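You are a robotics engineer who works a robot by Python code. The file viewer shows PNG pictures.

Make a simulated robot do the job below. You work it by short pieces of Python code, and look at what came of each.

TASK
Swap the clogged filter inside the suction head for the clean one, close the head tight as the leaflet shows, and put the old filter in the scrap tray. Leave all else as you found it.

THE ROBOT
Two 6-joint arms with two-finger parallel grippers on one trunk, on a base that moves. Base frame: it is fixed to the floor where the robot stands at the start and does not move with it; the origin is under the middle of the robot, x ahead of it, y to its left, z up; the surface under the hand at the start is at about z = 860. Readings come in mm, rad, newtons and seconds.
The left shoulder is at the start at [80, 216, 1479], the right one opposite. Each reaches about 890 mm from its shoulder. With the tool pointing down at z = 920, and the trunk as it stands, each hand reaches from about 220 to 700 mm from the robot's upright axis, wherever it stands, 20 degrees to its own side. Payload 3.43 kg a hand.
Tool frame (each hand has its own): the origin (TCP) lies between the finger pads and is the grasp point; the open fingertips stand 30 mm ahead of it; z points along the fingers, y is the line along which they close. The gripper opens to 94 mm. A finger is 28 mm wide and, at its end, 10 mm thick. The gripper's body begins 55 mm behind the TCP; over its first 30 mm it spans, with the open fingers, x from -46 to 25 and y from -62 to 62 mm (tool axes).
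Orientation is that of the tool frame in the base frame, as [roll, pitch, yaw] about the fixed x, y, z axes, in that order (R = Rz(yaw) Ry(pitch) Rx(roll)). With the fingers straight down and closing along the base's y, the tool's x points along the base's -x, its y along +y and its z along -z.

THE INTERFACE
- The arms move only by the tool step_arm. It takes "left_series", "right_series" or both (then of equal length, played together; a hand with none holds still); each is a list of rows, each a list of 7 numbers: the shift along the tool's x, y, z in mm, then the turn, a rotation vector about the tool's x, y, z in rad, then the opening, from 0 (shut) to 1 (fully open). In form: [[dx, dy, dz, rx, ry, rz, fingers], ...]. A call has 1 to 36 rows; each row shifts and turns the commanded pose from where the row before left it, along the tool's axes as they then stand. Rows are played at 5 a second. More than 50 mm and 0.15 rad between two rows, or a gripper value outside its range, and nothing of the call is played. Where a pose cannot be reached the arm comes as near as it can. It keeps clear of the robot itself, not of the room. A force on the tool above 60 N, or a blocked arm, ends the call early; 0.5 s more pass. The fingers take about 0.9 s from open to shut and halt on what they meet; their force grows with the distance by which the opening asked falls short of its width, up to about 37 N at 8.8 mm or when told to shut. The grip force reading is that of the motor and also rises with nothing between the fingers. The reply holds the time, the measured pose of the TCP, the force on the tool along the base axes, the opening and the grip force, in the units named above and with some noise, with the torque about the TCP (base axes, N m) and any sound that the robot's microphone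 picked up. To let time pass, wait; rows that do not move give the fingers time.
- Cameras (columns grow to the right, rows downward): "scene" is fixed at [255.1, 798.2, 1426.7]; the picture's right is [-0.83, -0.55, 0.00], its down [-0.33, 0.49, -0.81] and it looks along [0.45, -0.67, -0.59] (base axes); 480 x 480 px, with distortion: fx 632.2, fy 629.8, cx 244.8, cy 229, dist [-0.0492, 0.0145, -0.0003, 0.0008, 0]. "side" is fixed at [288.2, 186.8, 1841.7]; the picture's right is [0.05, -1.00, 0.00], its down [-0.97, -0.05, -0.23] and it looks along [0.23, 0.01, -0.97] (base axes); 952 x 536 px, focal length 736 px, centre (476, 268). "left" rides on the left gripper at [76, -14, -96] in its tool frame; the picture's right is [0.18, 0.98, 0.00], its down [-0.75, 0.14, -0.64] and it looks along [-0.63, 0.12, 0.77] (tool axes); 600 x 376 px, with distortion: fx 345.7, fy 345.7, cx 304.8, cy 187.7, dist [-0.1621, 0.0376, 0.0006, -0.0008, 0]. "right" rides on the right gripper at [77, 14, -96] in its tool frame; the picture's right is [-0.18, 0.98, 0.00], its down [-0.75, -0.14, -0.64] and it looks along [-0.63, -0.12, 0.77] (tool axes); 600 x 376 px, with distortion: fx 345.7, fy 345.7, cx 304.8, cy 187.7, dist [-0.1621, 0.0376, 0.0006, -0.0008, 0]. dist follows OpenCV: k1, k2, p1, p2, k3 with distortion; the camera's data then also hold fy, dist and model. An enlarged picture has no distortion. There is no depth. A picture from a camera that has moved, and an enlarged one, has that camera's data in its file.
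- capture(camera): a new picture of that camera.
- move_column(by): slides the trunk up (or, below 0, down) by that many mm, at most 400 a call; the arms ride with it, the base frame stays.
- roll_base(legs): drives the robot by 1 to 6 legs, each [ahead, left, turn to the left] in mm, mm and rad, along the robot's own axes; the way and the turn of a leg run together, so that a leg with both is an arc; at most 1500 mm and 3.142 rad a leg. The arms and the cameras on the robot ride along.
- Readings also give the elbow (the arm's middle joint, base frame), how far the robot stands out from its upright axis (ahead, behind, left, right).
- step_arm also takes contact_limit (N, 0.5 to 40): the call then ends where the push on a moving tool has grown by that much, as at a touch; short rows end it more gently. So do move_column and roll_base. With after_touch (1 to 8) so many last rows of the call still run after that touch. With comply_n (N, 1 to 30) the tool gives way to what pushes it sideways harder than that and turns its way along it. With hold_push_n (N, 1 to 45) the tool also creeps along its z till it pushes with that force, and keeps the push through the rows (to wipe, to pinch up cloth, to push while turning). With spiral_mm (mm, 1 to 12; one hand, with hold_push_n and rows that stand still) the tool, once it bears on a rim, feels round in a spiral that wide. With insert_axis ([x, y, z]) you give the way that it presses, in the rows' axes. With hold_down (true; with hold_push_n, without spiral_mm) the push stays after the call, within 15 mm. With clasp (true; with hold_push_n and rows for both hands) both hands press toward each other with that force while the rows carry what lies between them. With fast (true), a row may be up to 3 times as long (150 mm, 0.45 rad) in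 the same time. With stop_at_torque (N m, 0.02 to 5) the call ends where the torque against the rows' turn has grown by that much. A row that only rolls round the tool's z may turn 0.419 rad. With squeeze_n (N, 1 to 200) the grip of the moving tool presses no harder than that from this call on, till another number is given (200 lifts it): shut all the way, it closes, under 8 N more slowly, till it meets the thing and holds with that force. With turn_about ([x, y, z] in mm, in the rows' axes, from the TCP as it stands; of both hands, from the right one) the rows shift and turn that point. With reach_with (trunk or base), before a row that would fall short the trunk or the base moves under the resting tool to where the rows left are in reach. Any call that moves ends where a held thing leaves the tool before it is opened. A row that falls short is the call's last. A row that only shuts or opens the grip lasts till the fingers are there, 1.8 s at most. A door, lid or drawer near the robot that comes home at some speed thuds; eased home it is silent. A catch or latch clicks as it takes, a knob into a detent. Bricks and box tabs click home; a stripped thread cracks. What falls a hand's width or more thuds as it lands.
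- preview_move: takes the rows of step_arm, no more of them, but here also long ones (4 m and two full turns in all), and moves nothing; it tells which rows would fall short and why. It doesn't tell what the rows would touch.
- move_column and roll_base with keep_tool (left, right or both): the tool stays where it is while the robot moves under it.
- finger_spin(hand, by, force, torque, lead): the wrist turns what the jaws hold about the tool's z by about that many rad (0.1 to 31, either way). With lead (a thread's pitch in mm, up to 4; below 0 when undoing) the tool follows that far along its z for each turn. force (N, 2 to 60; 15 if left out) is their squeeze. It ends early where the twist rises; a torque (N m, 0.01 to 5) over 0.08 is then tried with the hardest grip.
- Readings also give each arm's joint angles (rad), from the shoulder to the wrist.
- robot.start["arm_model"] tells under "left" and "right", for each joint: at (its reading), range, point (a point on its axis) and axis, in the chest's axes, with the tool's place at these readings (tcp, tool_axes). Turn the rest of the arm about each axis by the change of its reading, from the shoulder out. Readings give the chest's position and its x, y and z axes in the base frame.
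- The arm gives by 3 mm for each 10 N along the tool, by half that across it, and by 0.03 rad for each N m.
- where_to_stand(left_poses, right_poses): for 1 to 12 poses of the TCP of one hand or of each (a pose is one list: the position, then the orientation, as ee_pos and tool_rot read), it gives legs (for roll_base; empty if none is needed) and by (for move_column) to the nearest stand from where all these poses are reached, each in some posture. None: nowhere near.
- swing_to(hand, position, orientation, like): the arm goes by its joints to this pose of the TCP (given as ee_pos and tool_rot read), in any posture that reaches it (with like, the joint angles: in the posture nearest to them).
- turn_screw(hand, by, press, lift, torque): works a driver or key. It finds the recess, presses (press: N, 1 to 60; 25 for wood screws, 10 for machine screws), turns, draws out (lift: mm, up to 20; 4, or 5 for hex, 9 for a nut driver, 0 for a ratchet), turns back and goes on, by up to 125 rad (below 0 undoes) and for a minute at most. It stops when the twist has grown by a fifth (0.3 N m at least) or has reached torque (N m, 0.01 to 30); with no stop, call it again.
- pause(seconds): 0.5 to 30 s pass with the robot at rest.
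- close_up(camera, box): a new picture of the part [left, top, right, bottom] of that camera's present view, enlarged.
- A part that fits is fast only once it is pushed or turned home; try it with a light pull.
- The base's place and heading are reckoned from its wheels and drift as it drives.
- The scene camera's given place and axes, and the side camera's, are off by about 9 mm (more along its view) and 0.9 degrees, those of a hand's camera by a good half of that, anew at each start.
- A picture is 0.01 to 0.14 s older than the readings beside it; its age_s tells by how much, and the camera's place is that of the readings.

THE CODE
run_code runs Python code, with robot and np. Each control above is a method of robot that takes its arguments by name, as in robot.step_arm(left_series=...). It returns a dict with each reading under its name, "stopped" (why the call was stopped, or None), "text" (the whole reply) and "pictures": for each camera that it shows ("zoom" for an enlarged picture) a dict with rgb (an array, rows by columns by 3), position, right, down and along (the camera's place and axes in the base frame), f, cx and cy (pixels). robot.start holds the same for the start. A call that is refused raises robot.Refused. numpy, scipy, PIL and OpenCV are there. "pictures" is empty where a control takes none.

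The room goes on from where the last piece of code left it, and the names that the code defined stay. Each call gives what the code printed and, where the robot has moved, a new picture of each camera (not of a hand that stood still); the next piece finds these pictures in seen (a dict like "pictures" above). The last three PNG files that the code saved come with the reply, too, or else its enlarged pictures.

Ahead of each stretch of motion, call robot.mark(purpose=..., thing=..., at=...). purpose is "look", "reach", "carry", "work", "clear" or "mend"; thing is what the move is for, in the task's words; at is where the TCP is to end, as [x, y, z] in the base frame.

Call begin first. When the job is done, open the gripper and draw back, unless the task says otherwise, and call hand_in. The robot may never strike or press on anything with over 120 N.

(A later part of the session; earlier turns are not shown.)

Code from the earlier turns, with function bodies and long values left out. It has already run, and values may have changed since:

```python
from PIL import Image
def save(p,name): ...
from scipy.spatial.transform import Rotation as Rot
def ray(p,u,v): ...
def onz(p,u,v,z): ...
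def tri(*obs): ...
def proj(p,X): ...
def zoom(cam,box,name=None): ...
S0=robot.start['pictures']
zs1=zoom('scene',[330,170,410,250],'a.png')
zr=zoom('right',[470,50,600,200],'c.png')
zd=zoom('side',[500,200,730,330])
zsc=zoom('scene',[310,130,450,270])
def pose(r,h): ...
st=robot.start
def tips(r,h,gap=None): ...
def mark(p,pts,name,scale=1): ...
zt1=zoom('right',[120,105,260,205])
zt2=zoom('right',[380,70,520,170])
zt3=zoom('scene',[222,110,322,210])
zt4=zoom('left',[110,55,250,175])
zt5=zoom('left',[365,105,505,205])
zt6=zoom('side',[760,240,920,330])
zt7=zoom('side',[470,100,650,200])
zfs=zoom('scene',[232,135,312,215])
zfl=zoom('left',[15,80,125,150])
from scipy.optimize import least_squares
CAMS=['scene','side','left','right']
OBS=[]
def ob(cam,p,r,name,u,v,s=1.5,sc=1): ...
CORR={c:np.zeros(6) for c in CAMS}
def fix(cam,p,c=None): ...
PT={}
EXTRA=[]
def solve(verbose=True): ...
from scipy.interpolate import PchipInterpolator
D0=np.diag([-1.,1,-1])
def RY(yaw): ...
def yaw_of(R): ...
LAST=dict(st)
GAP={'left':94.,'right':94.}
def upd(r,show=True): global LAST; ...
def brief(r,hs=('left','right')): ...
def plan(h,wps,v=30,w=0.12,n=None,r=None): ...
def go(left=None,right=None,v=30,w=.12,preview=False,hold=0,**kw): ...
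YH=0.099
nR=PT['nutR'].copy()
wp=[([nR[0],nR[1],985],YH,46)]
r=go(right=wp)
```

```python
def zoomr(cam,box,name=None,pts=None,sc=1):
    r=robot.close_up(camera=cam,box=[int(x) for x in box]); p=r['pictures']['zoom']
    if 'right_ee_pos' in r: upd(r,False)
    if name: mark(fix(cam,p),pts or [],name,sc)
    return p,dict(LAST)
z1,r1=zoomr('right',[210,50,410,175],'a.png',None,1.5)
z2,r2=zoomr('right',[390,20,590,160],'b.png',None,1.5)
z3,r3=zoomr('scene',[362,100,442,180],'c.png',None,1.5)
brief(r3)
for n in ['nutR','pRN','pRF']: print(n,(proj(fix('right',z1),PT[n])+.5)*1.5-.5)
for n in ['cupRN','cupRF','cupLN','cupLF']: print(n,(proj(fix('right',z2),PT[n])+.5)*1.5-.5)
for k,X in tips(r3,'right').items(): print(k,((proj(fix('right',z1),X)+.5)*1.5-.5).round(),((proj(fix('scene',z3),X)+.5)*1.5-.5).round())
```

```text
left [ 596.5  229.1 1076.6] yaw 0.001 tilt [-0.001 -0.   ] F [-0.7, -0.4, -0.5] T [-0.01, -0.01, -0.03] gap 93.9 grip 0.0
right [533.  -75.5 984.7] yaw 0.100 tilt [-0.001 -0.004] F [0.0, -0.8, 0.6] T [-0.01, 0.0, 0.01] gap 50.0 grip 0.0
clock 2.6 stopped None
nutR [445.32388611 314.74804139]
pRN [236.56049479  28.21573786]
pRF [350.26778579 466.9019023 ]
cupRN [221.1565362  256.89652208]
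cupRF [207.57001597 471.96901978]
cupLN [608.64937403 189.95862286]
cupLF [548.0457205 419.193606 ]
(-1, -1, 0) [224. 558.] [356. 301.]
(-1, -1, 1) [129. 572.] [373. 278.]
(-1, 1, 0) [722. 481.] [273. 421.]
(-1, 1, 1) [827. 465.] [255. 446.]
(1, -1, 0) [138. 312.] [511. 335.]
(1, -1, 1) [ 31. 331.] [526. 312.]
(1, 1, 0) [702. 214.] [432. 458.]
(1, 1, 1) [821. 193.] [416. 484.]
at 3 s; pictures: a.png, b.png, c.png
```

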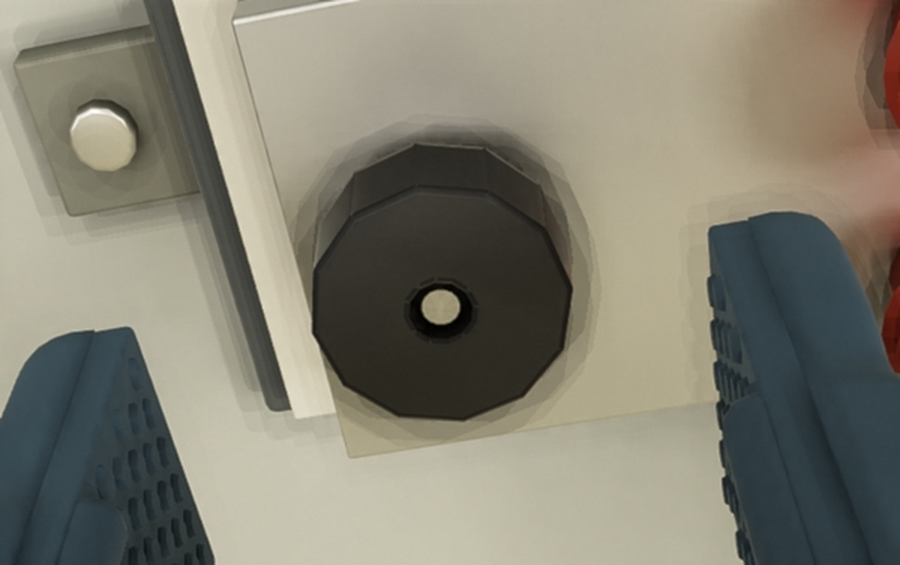

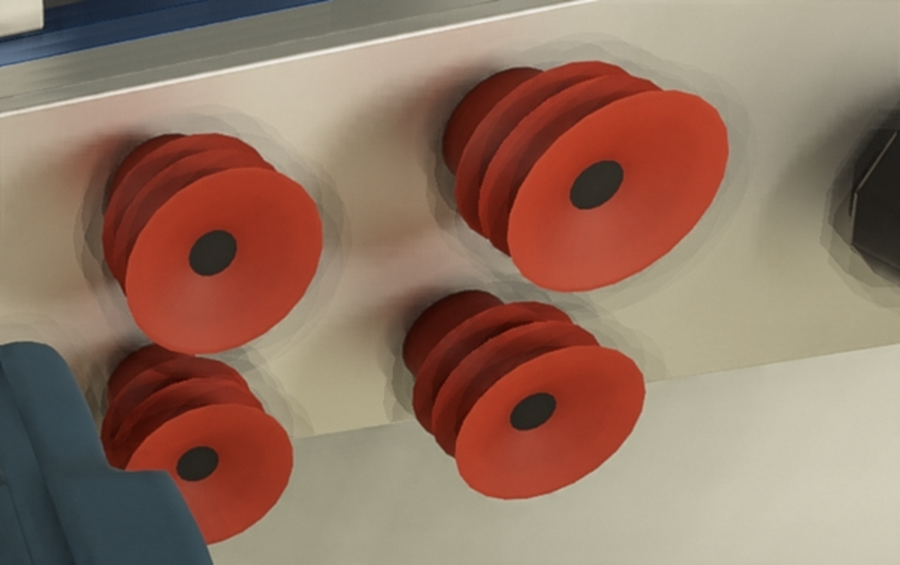

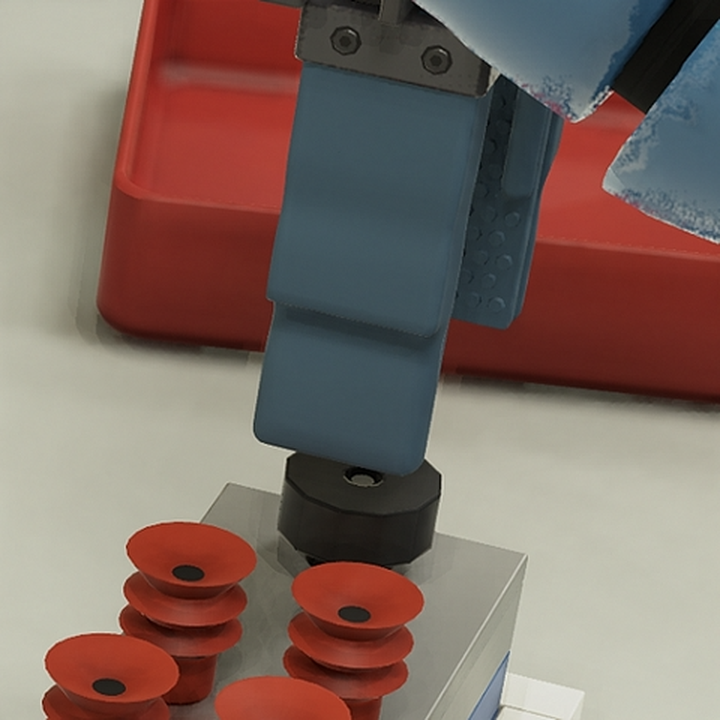

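```python
ob('right',z1,r1,'nutR',441,306.5,1.5,1.5);ob('right',z1,r1,'pRN',233,23,1.5,1.5);ob('right',z1,r1,'pRF',350,458,1.5,1.5)
for n,uv in [('cupRN',(213,252)),('cupRF',(197,464)),('cupLN',(596,184)),('cupLF',(533,411))]: ob('right',z2,r2,n,*uv,1.5,1.5)
ob('right',z1,r1,('right',1,-1),131,326,2,1.5);ob('right',z1,r1,('right',1,1),709,226,2,1.5)
ob('scene',z3,r3,('right',1,-1),509,331,2,1.5)
ob('scene',z3,r3,'pRF',229,483,1.5,1.5);ob('scene',z3,r3,'pRN',527,554,1.5,1.5);ob('scene',z3,r3,'nutR',363,480,1.5,1.5)
ob('right',z1,r1,'scrR',103,138,2,1.5);ob('side',zd,st,'scrR',855.5,269)
solve()
def s2(u,v,sc=1.5): return ((u+.5)/sc-.5,(v+.5)/sc-.5)
q=fix('right',z1)
V=np.array([onz(q,*s2(*uv),PT['nutR'][2]+1) for uv in [(415,185),(489,189),(547,229),(573,290),(563,353),(523,399),(465,420),(399,415),(344,384),(313,330),(315,268),(353,213)]])
c=V.mean(0);print(c,np.linalg.norm(V-c,axis=1).round(1),np.degrees(np.arctan2(*(V-c)[:,[1,0]].T)).round(0)%30)
# heights from the scene picture
def zat(p,u,v,xy):
    o,d=ray(p,u,v); t=((np.array(xy)-o[:2])@d[:2])/(d[:2]@d[:2]); return o[2]+t*d[2]
q=fix('scene',zs1)
for nm,uv in [('top',(326,315)),('line',(323,333)),('plate bottom',(314,382)),('nest top',(308,425))]: print(nm,zat(q,*uv,PT['pLN'][:2]).round(1))
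dv=PT['nutL'][:2]-q['position'][:2];dv/=np.linalg.norm(dv)
for nm,uv,rad in [('knob top',(237,224),14),('knob bottom',(236,257),14),('hole centre',(242,186),0)]: print(nm,zat(q,*uv,PT['nutL'][:2]-dv*rad).round(1))
```

```text
cost 23.842767882613497 finger [13.62 29.91  0.75]
scene [ 0.6 -3.1  7. ] [-0.2   0.01  0.06]
side [ 1.8 -2.8 -5.2] [-0.23  0.25 -0.05]
left [-1.7  1.5 11.7] [-0.12  0.32 -0.14]
right [-0.9 -1.4  8.1] [ 0.01 -0.44 -0.15]
cupLF [539.5  23.6 939.6] [0.5 0.4 0.9]
cupLN [511.   21.  939.3] [0.5 0.4 0.9]
cupRF [543.6 -18.  939.9] [0.5 0.4 0.9]
cupRN [514.7 -20.8 940. ] [0.5 0.3 0.9]
filt [724.5   5.8 885.3] [1.  0.8 1.4]
lLL [705.5 173.5 911.2] [1.1 0.7 1.4]
lLU [715.5 173.1 929.4] [1.7 0.6 2.6]
lRL [703.8 143.4 911.1] [0.9 0.7 1.3]
lRU [714.3 142.8 929.4] [0.9 0.6 1.3]
lfc [677.9  84.7 871.1] [0.8 0.7 1.3]
lsc [674.8  75.5 864. ] [0.9 0.8 1.4]
nutL [519.6  79.3 933.6] [0.6 0.6 0.9]
nutR [534.9 -75.6 933.5] [0.5 0.3 0.8]
pLF [545.5  98.5 917. ] [0.6 0.6 0.8]
pLN [490.8  93.2 917. ] [0.6 0.6 0.9]
pRF [564.  -89.7 916.9] [0.5 0.4 0.8]
pRN [509.3 -95.  917.1] [0.4 0.3 0.8]
scrL [515.2 128.4 867.4] [0.8 0.7 1.3]
scrR [ 543.  -127.1  857.8] [2.2 2.  6.8]
  res ('left', ('left', -1, -1), array([0.02, 1.61]))
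  res ('side', ('right', 1, -1), array([-0.08, -0.72]))
  res ('scene', 'nutR', array([0.17, 0.78]))
  res ('scene', 'cupLF', array([-0.01,  0.74]))
  res ('scene', 'pRF', array([ 0.99, -0.25]))
  res ('scene', 'pRN', array([-0.67,  0.56]))
  res ('right', ('right', 1, -1), array([ 0.  , -0.64]))
  res ('right', ('right', 1, 1), array([ 0.  , -0.64]))
[534.48571432 -75.59438226 934.53831657] [13.9 14.  13.9 13.7 13.9 14.  13.8 13.7 13.8 13.7 13.8 13.9] [6. 6. 6. 5. 3. 4. 6. 5. 5. 5. 5. 5.]
top 916.3
line 911.1
plate bottom 896.9
nest top 884.3
knob top 932.2
knob bottom 923.0
hole centre 933.7
at 3 s; pictures: none, as the robot has not moved
```

```python
nR=np.array([534.7,-75.6])
r=go(right=[([*nR,951.5],-0.175,42)],v=14,w=.08,contact_limit=8)
```

```text
right [535.8 -75.9 951.4] yaw -0.174 tilt [0.005 0.004] F [-0.2, 0.1, -0.4] T [-0.01, 0.0, -0.01] gap 42.1 grip 0.1
clock 4.5 stopped None
at 5 s; pictures: scene, right, side
```

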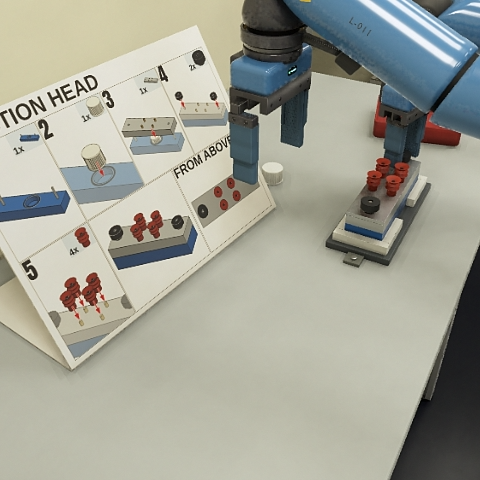

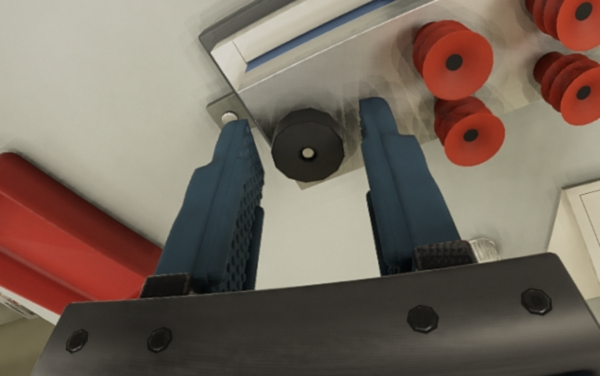

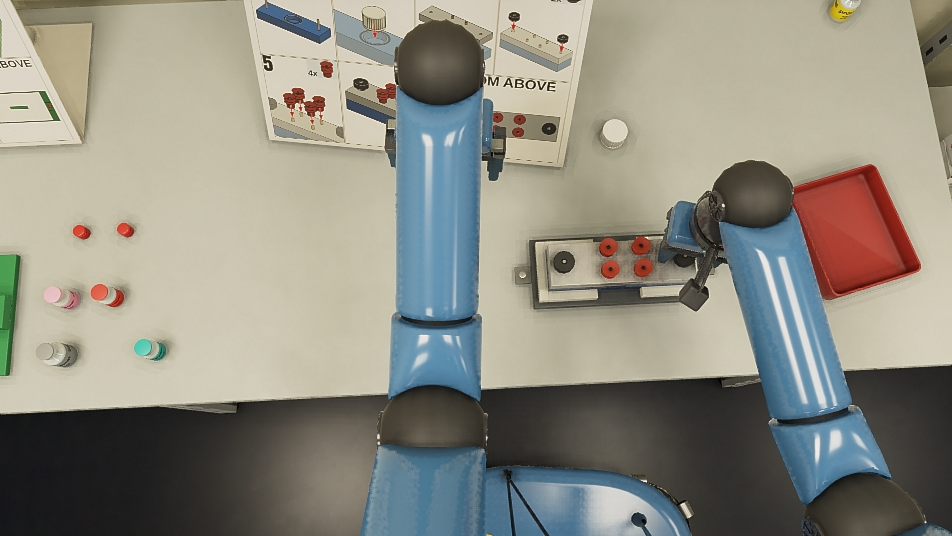

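```python
z4,r4=zoomr('right',[210,70,410,195],'a.png',None,1.5)
print((proj(fix('right',z4),PT['nutR'])+.5)*1.5-.5)
P,R=pose(r4,'right'); print(R.T@(PT['nutR']-P))
print(((proj(fix('right',z4),P+R@[0,0,18])+.5)*1.5-.5))
for k,X in tips(r4,'right').items(): print(k,((proj(fix('right',z4),X)+.5)*1.5-.5).round())
z5,r5=zoomr('scene',[362,110,442,190],'c.png',None,1.5)
```

```text
[429.24764649 372.64306699]
[8.80216590e-01 1.56395988e-02 1.78665681e+01]
[430.97054435 380.11802468]
(-1, -1, 0) [252. 458.]
(-1, -1, 1) [157. 472.]
(-1, 1, 0) [671. 395.]
(-1, 1, 1) [776. 380.]
(1, -1, 0) [170. 211.]
(1, -1, 1) [ 63. 230.]
(1, 1, 0) [643. 129.]
(1, 1, 1) [762. 109.]
at 5 s; pictures: a.png, c.png
```

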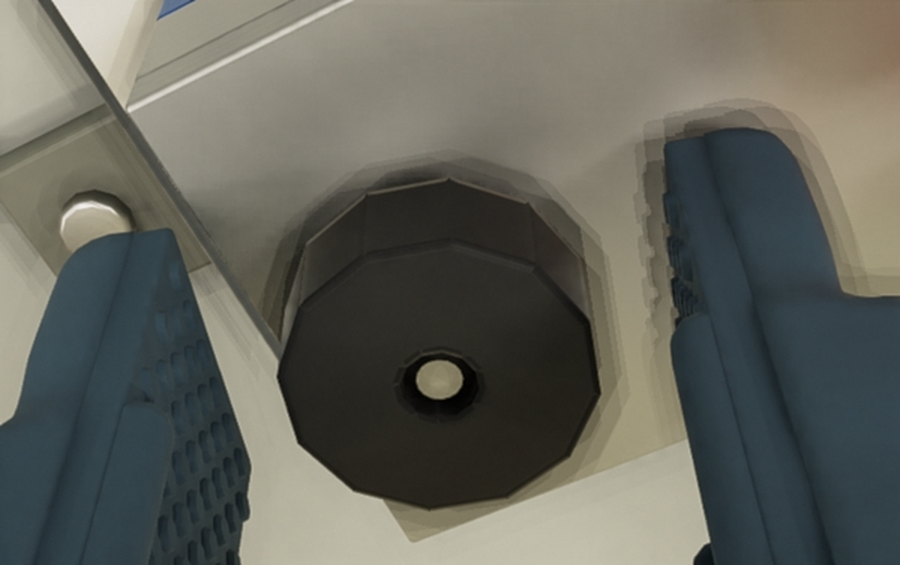

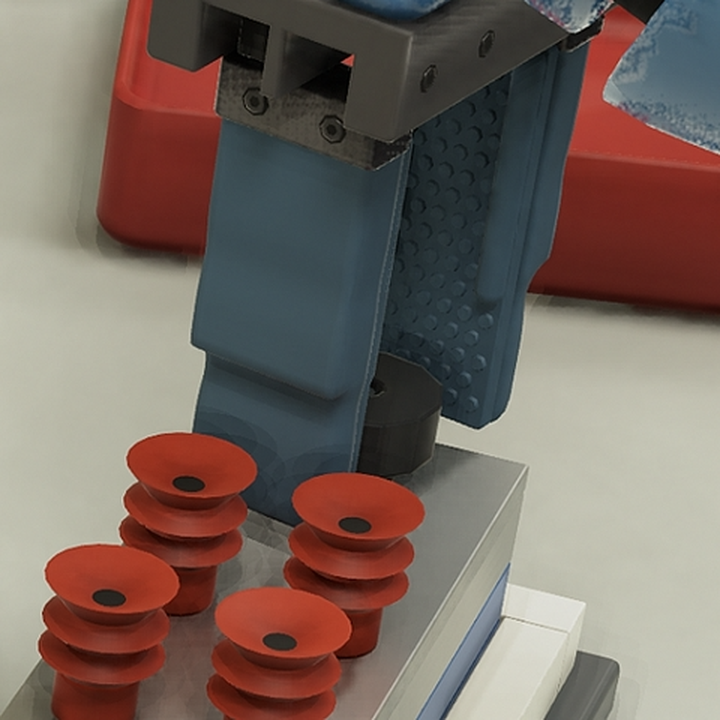

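```python
robot.mark(purpose='work',thing='right thumb nut: unscrew',at=[535.,-75.6,954.])
r=robot.finger_spin(hand='right',by=-12.57,force=20,torque=1.0,lead=-1.0); upd(r)
z6,r6=zoomr('right',[210,70,410,195],'a.png',None,1.5)
z7,r7=zoomr('scene',[362,110,442,190],'c.png',None,1.5)
```

```text
clock: 53.1
left_ee_pos: [596.2, 228.9, 1076.9]
left_tool_rot: [-3.141, 0.0, -3.141]
left_ft_force: [-0.3, 0.9, 0.5]
left_mean force: [-0.2, -0.14, -0.04]
left_wrist_torque: [0.01, 0.0, 0.01]
left_finger_gap: 93.9
left_gripper_force: 0.1
left_joint angles: [0.026, 0.518, 0.0, 1.487, 0.0, -2.007, -0.026]
left_elbow: [291.5, 222.0, 1182.4]
right_ee_pos: [535.9, -75.4, 955.1]
right_tool_rot: [3.129, 0.004, -0.177]
right_ft_force: [0.1, 0.1, 0.5]
right_mean force: [-0.38, -0.02, -0.78]
right_wrist_torque: [-0.03, 0.04, -0.04]
right_finger_gap: 39.9
right_gripper_force: 0.0
right_joint angles: [-0.304, 0.346, 0.0, 1.374, -0.01, -1.724, -2.662]
right_elbow: [230.1, -168.6, 1149.5]
trunk travel left (down, up): [-810.0, 30.0]
robot x, y, heading: [1.6, -1.0, 0.007]
stands out: [641.0, 332.0, 305.0, 304.0]
chest position: [-0.3, -0.8, 1478.7]
chest axes: [[1.0, 0.0, -0.0003], [0.0, 1.0, 0.0], [0.0003, 0.0, 1.0]]
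fingers rolled: -12.566
strokes: 5
at 53 s; pictures: scene, right, side, a.png, c.png
```

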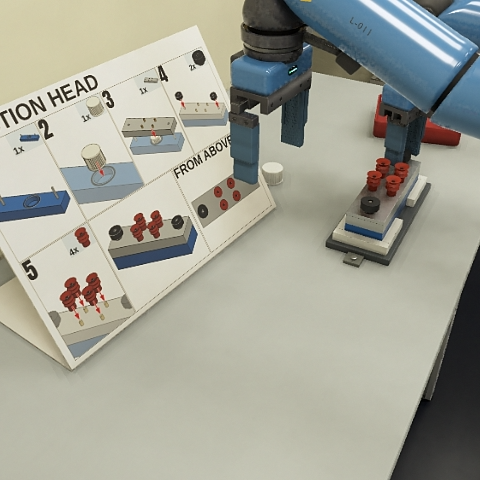

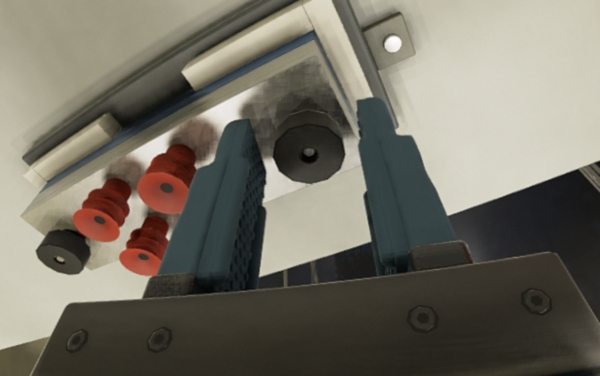

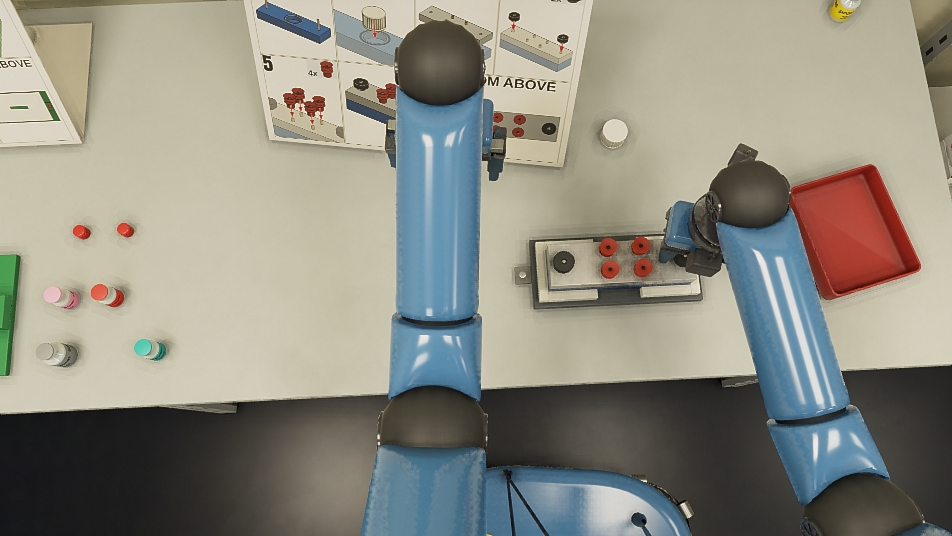

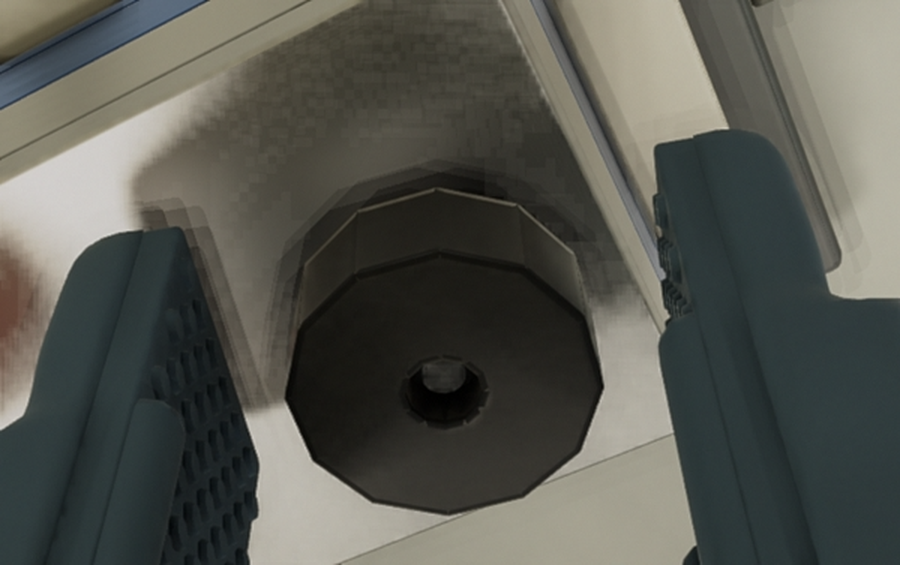

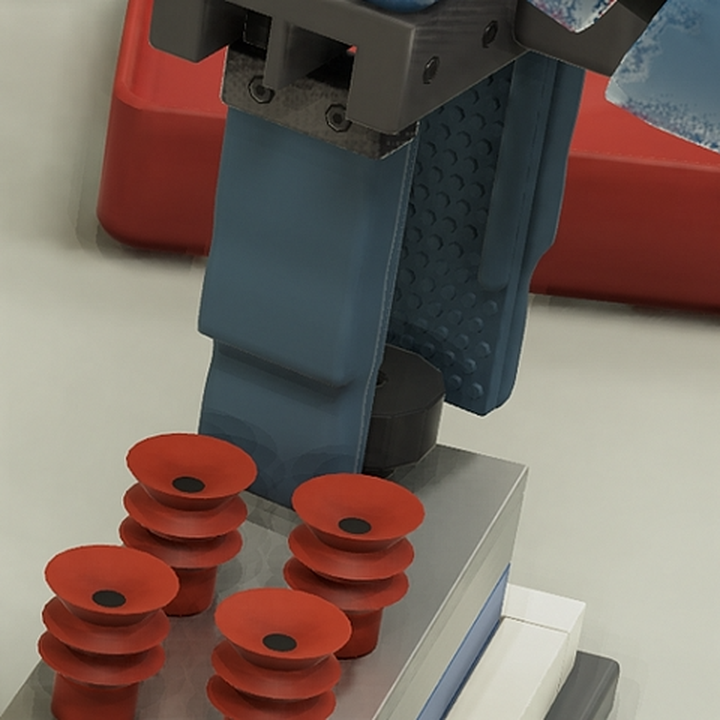

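```python
a=z5['rgb'][210:340,225:320]; b=z7['rgb'][210:340,225:320]
im=Image.fromarray(np.hstack([a,b]).astype(np.uint8)).resize((190*5,130*5),Image.BICUBIC); 
im=Image.fromarray((255*(np.array(im)/255.)**0.6).astype(np.uint8)); im.save('a.png')
for nm,p,rr,uvs in [('before',z4,r4,[(445,240),(535,264),(590,322),(600,392),(570,457),(507,498),(430,509),(354,492),(298,445),(278,378),(300,308),(361,259)]),
                 ('after',z6,r6,[(440,251),(525,268),(585,320),(604,386),(582,449),(524,496),(450,514),(374,502),(313,461),(286,398),(299,331),(355,276)])]:
    q=fix('right',p)
    V=np.array([onz(q,*s2(*uv),935) for uv in uvs]); c=V.mean(0); print(nm,c.round(2),np.linalg.norm(V-c,axis=1).mean().round(2))
```

```text
before [535.43 -74.96 935.  ] 13.9
after [533.54 -73.23 935.  ] 14.02
at 53 s; pictures: a.png
```

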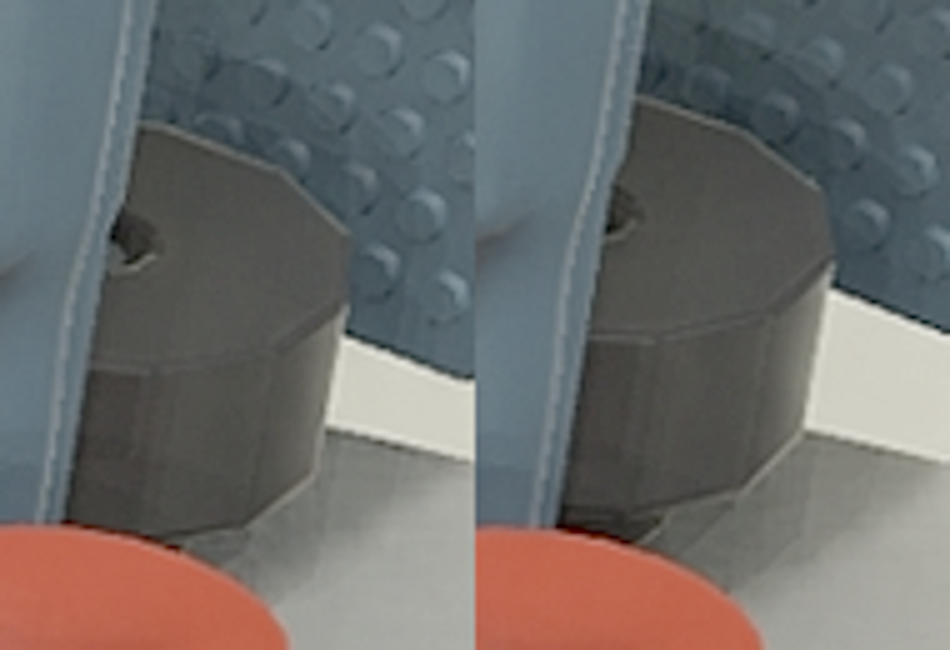

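```python
robot.mark(purpose='work',thing='right thumb nut: unscrew',at=[535.,-75.6,960.])
r=robot.finger_spin(hand='right',by=-31,force=15,lead=-1.0); upd(r)
z6,r6=zoomr('right',[210,70,410,195],'a.png',None,1.5)
z7,r7=zoomr('scene',[362,110,442,190],'c.png',None,1.5)
```

```text
clock: 108.7
left_ee_pos: [596.2, 228.8, 1077.0]
left_tool_rot: [-3.141, 0.0, -3.141]
left_ft_force: [-1.0, -0.9, 0.3]
left_wrist_torque: [0.0, -0.03, 0.01]
left_finger_gap: 93.9
left_gripper_force: 0.0
left_joint angles: [0.026, 0.518, 0.0, 1.487, 0.0, -2.007, -0.026]
left_elbow: [291.5, 222.0, 1182.4]
right_ee_pos: [533.7, -74.6, 962.1]
right_tool_rot: [3.133, -0.007, -0.178]
right_ft_force: [-0.7, -1.5, 0.0]
right_wrist_torque: [-0.02, 0.05, 0.0]
right_finger_gap: 25.4
right_gripper_force: 13.1
right_joint angles: [-0.307, 0.34, 0.0, 1.403, -0.01, -1.742, -2.66]
right_elbow: [226.4, -169.7, 1148.6]
trunk travel left (down, up): [-810.0, 30.0]
robot x, y, heading: [1.6, -1.0, 0.007]
stands out: [641.0, 332.0, 305.0, 304.0]
chest position: [-0.4, -0.9, 1478.7]
chest axes: [[1.0, -0.0001, -0.0002], [0.0001, 1.0, 0.0001], [0.0002, -0.0001, 1.0]]
fingers rolled: -12.566
strokes: 5
stopped: it has come off its thread and is still held
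at 109 s; pictures: scene, right, side, a.png, c.png
```

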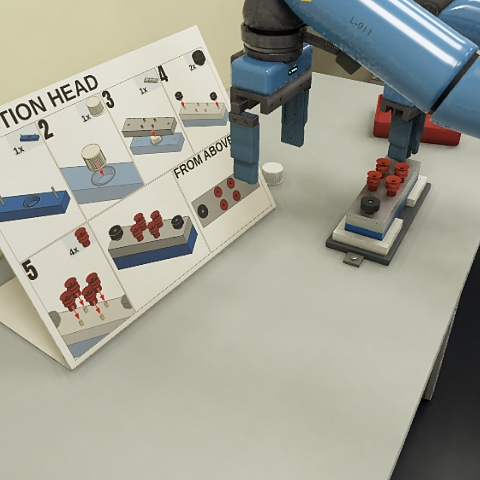

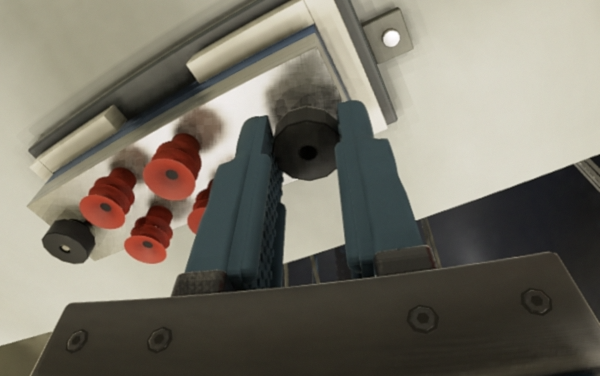

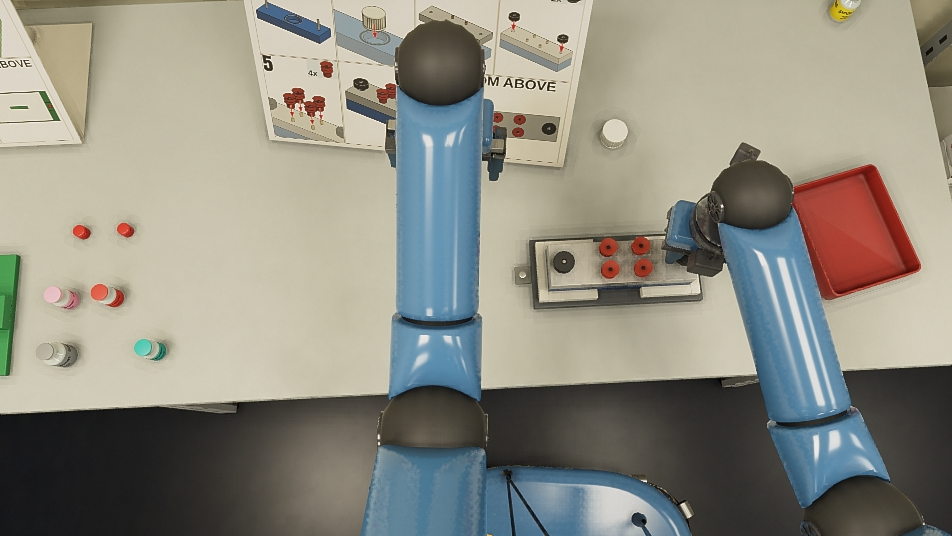

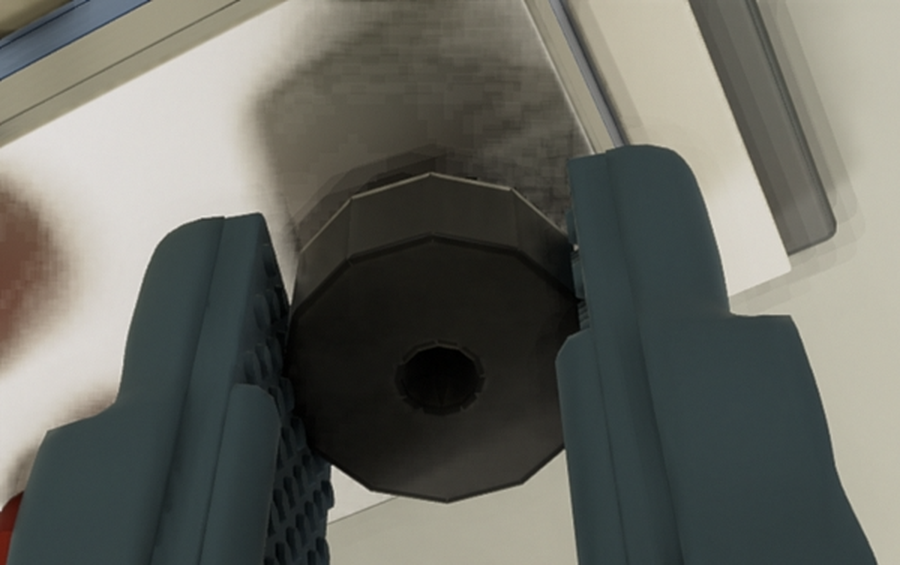

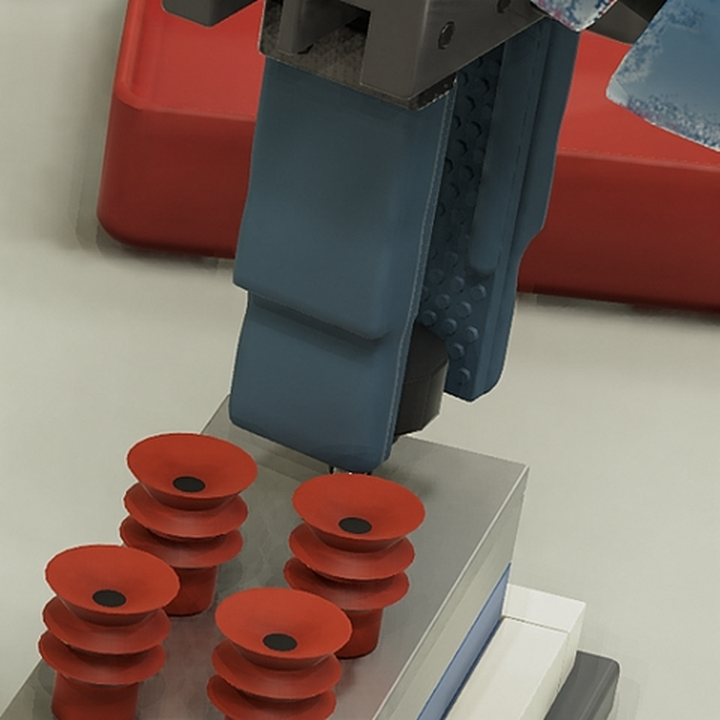

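```python
q=fix('side',S0['side']); 
for uv in [(790,187),(875,164),(921,268),(828,299)]: print('tray',onz(fix('side',seen['side']),*uv,890).round())
P,R=pose(LAST,'right'); yR=yaw_of(R); print(yR)
OFF_R=P.copy()
GAP['right']=0
restR=np.array([510.,-190.])
robot.mark(purpose='carry',thing='right thumb nut',at=[510.,-190.,896.])
r=go(right=[([P[0],P[1],P[2]+17],yR,0)],v=12,squeeze_n=15,contact_limit=8)
if not r['stopped']:
    r=go(right=[([527,-125,978],yR-.5,0),([*restR,935],1.55,0),([*restR,903],1.40,0)],v=25,w=.13)
```

```text
tray [ 651. -234.  890.]
tray [ 691. -353.  890.]
tray [ 545. -404.  890.]
tray [ 497. -276.  890.]
2.963562578994384
right [533.7 -75.  978.3] yaw 2.964 tilt [-0.002  0.002] F [-0.6, 0.4, -1.1] T [0.01, 0.01, 0.0] gap 25.4 grip 13.8
clock 109.8 stopped None
right [ 509.9 -191.   902.5] yaw 1.405 tilt [ 0.008 -0.002] F [0.1, -0.4, -0.1] T [0.01, 0.03, -0.01] gap 25.4 grip 13.8
clock 113.5 stopped None
at 114 s; pictures: scene, right, side
```

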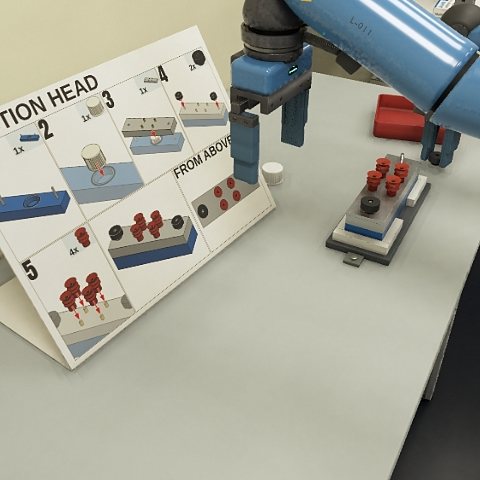

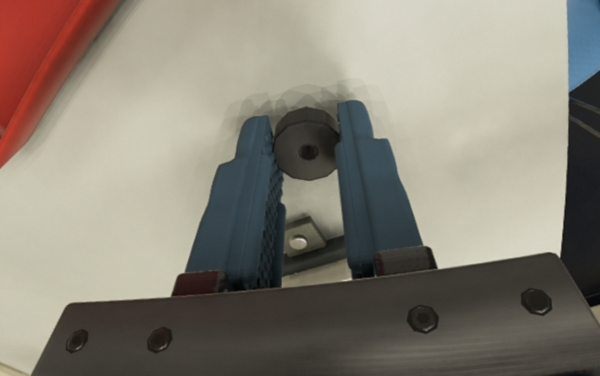

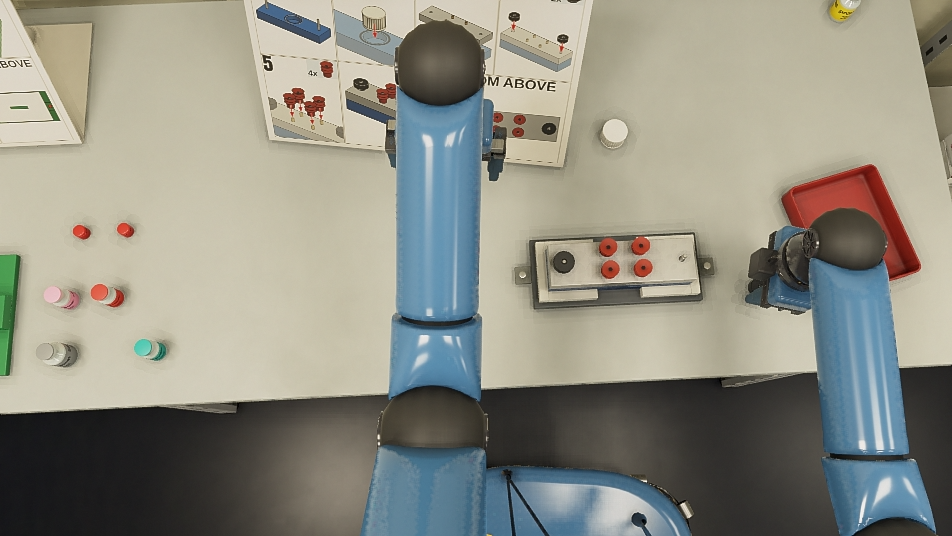

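```python
r=robot.step_arm(right_series=[[0,0,2,0,0,0,0]]*2+[[0,0,1.0,0,0,0,0]]*7,contact_limit=2.5); upd(r,False); brief(r,['right'])
z8,r8=zoomr('scene',[400,115,480,195],'c.png',None,1.5)
z9,r9=zoomr('right',[210,70,410,195],'a.png',None,1.5)
```

```text
right [ 510.9 -189.5  894.6] yaw 1.407 tilt [ 0.008 -0.002] F [-1.1, 0.9, 0.2] T [-0.02, -0.02, 0.02] gap 25.4 grip 13.5
clock 115.7 stopped stopped in row 8 (right hand): the force on the tool changed by as much as was asked; the commanded pose now lies on the row's line, as far along as the tool got
at 116 s; pictures: scene, right, side, c.png, a.png
```

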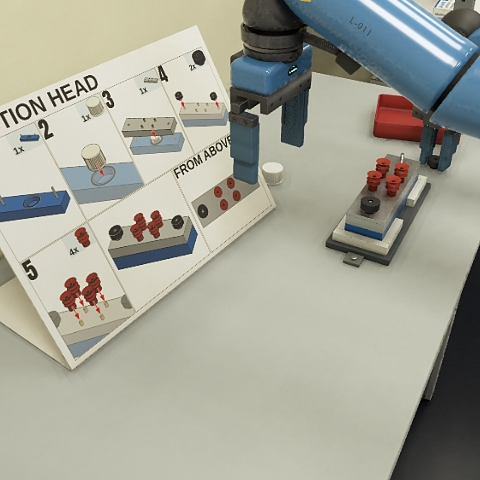

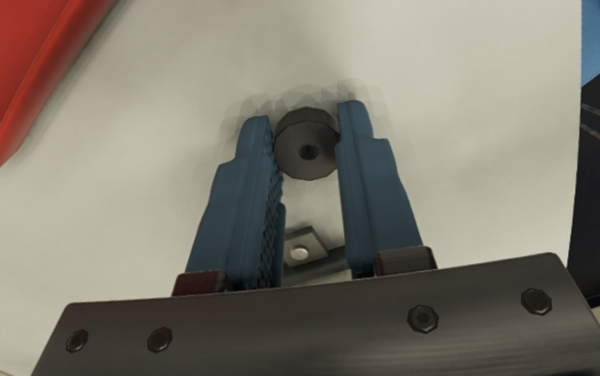

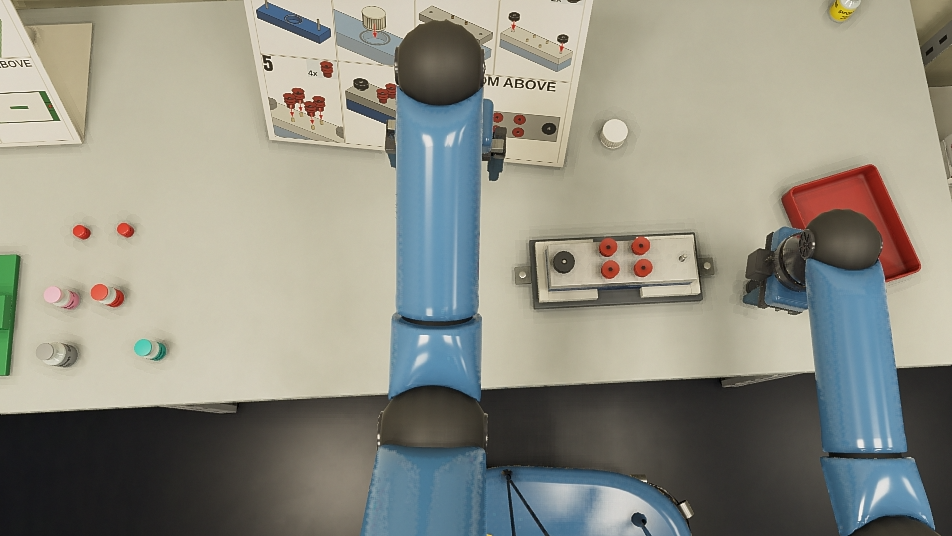

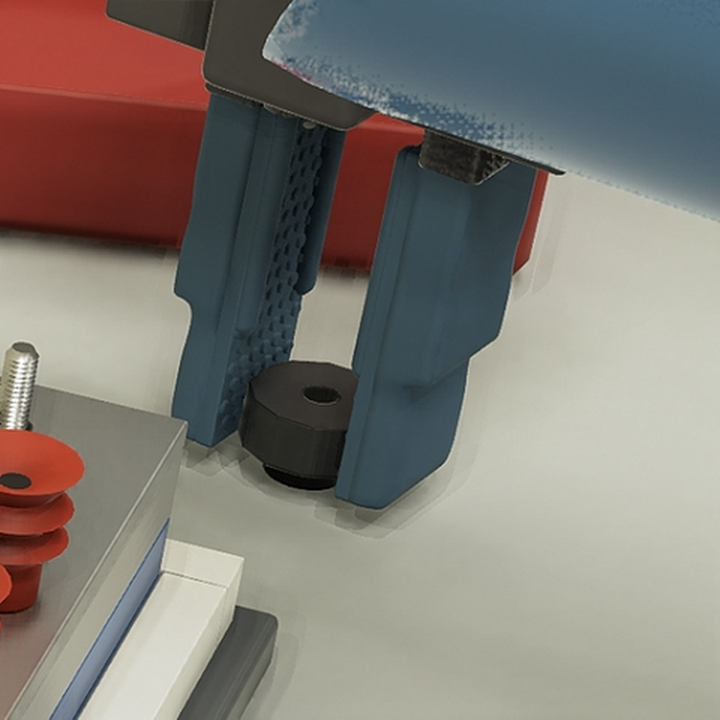

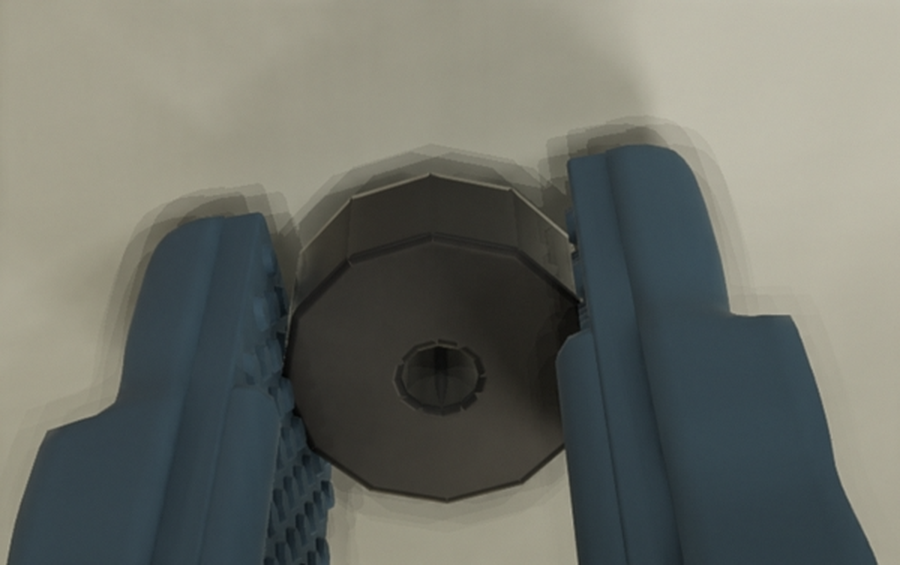

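```python
P,R=pose(LAST,'right'); SETR=(P.copy(),yaw_of(R))
robot.mark(purpose='clear',thing='right thumb nut',at=[515.,-190.,985.])
r=robot.step_arm(right_series=[[0,0,0,0,0,0,46/94]]); upd(r,False); GAP['right']=46
r=go(right=[([P[0],P[1],925],SETR[1],46),([515,-190,985],0.6,52)],v=25,w=.13,squeeze_n=200)
robot.mark(purpose='reach',thing='left thumb nut of the suction head',at=[519.6,79.3,952.])
r=go(left=[([519.6,79.3,985],-0.35,44)],hold=1)
z1,r1=zoomr('left',[190,40,390,165],'a.png',None,1.5)
z2,r2=zoomr('left',[0,0,220,140],'b.png',None,1.5)
z3,r3=zoomr('scene',[330,150,410,230],'c.png',None,1.5)
for n in ['nutL','pLN','pLF','scrL']: print(n,(proj(fix('left',z1),PT[n])+.5)*1.5-.5)
for n in ['cupRN','cupRF','cupLN','cupLF','nutR']: print(n,(proj(fix('left',z2),PT[n])+.5)*1.5-.5)
```

```text
right [ 514.2 -189.4  986.8] yaw 0.598 tilt [-0.007  0.001] F [0.2, -0.6, -0.6] T [0.0, 0.04, -0.01] gap 51.5 grip 0.1
clock 119.7 stopped None
left [517.9  80.9 983.4] yaw -0.352 tilt [ 0.007 -0.001] F [1.4, 0.0, -0.1] T [-0.02, -0.03, 0.0] gap 43.9 grip 0.1
clock 122.4 stopped None
nutL [511.24099833 315.1559651 ]
pLN [602.29235633 -46.60349787]
pLF [699.65992806 420.73014818]
scrL [ 8.68004339e+02 -6.14875943e-01]
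cupRN [446.89601413 556.72834246]
cupRF [570.87211092 712.18433842]
cupLN [724.12741857 485.52386383]
cupLF [819.58432632 654.70509783]
nutR [220.58180564 691.02979928]
at 122 s; pictures: scene, right, left, side, a.png, b.png, c.png
```

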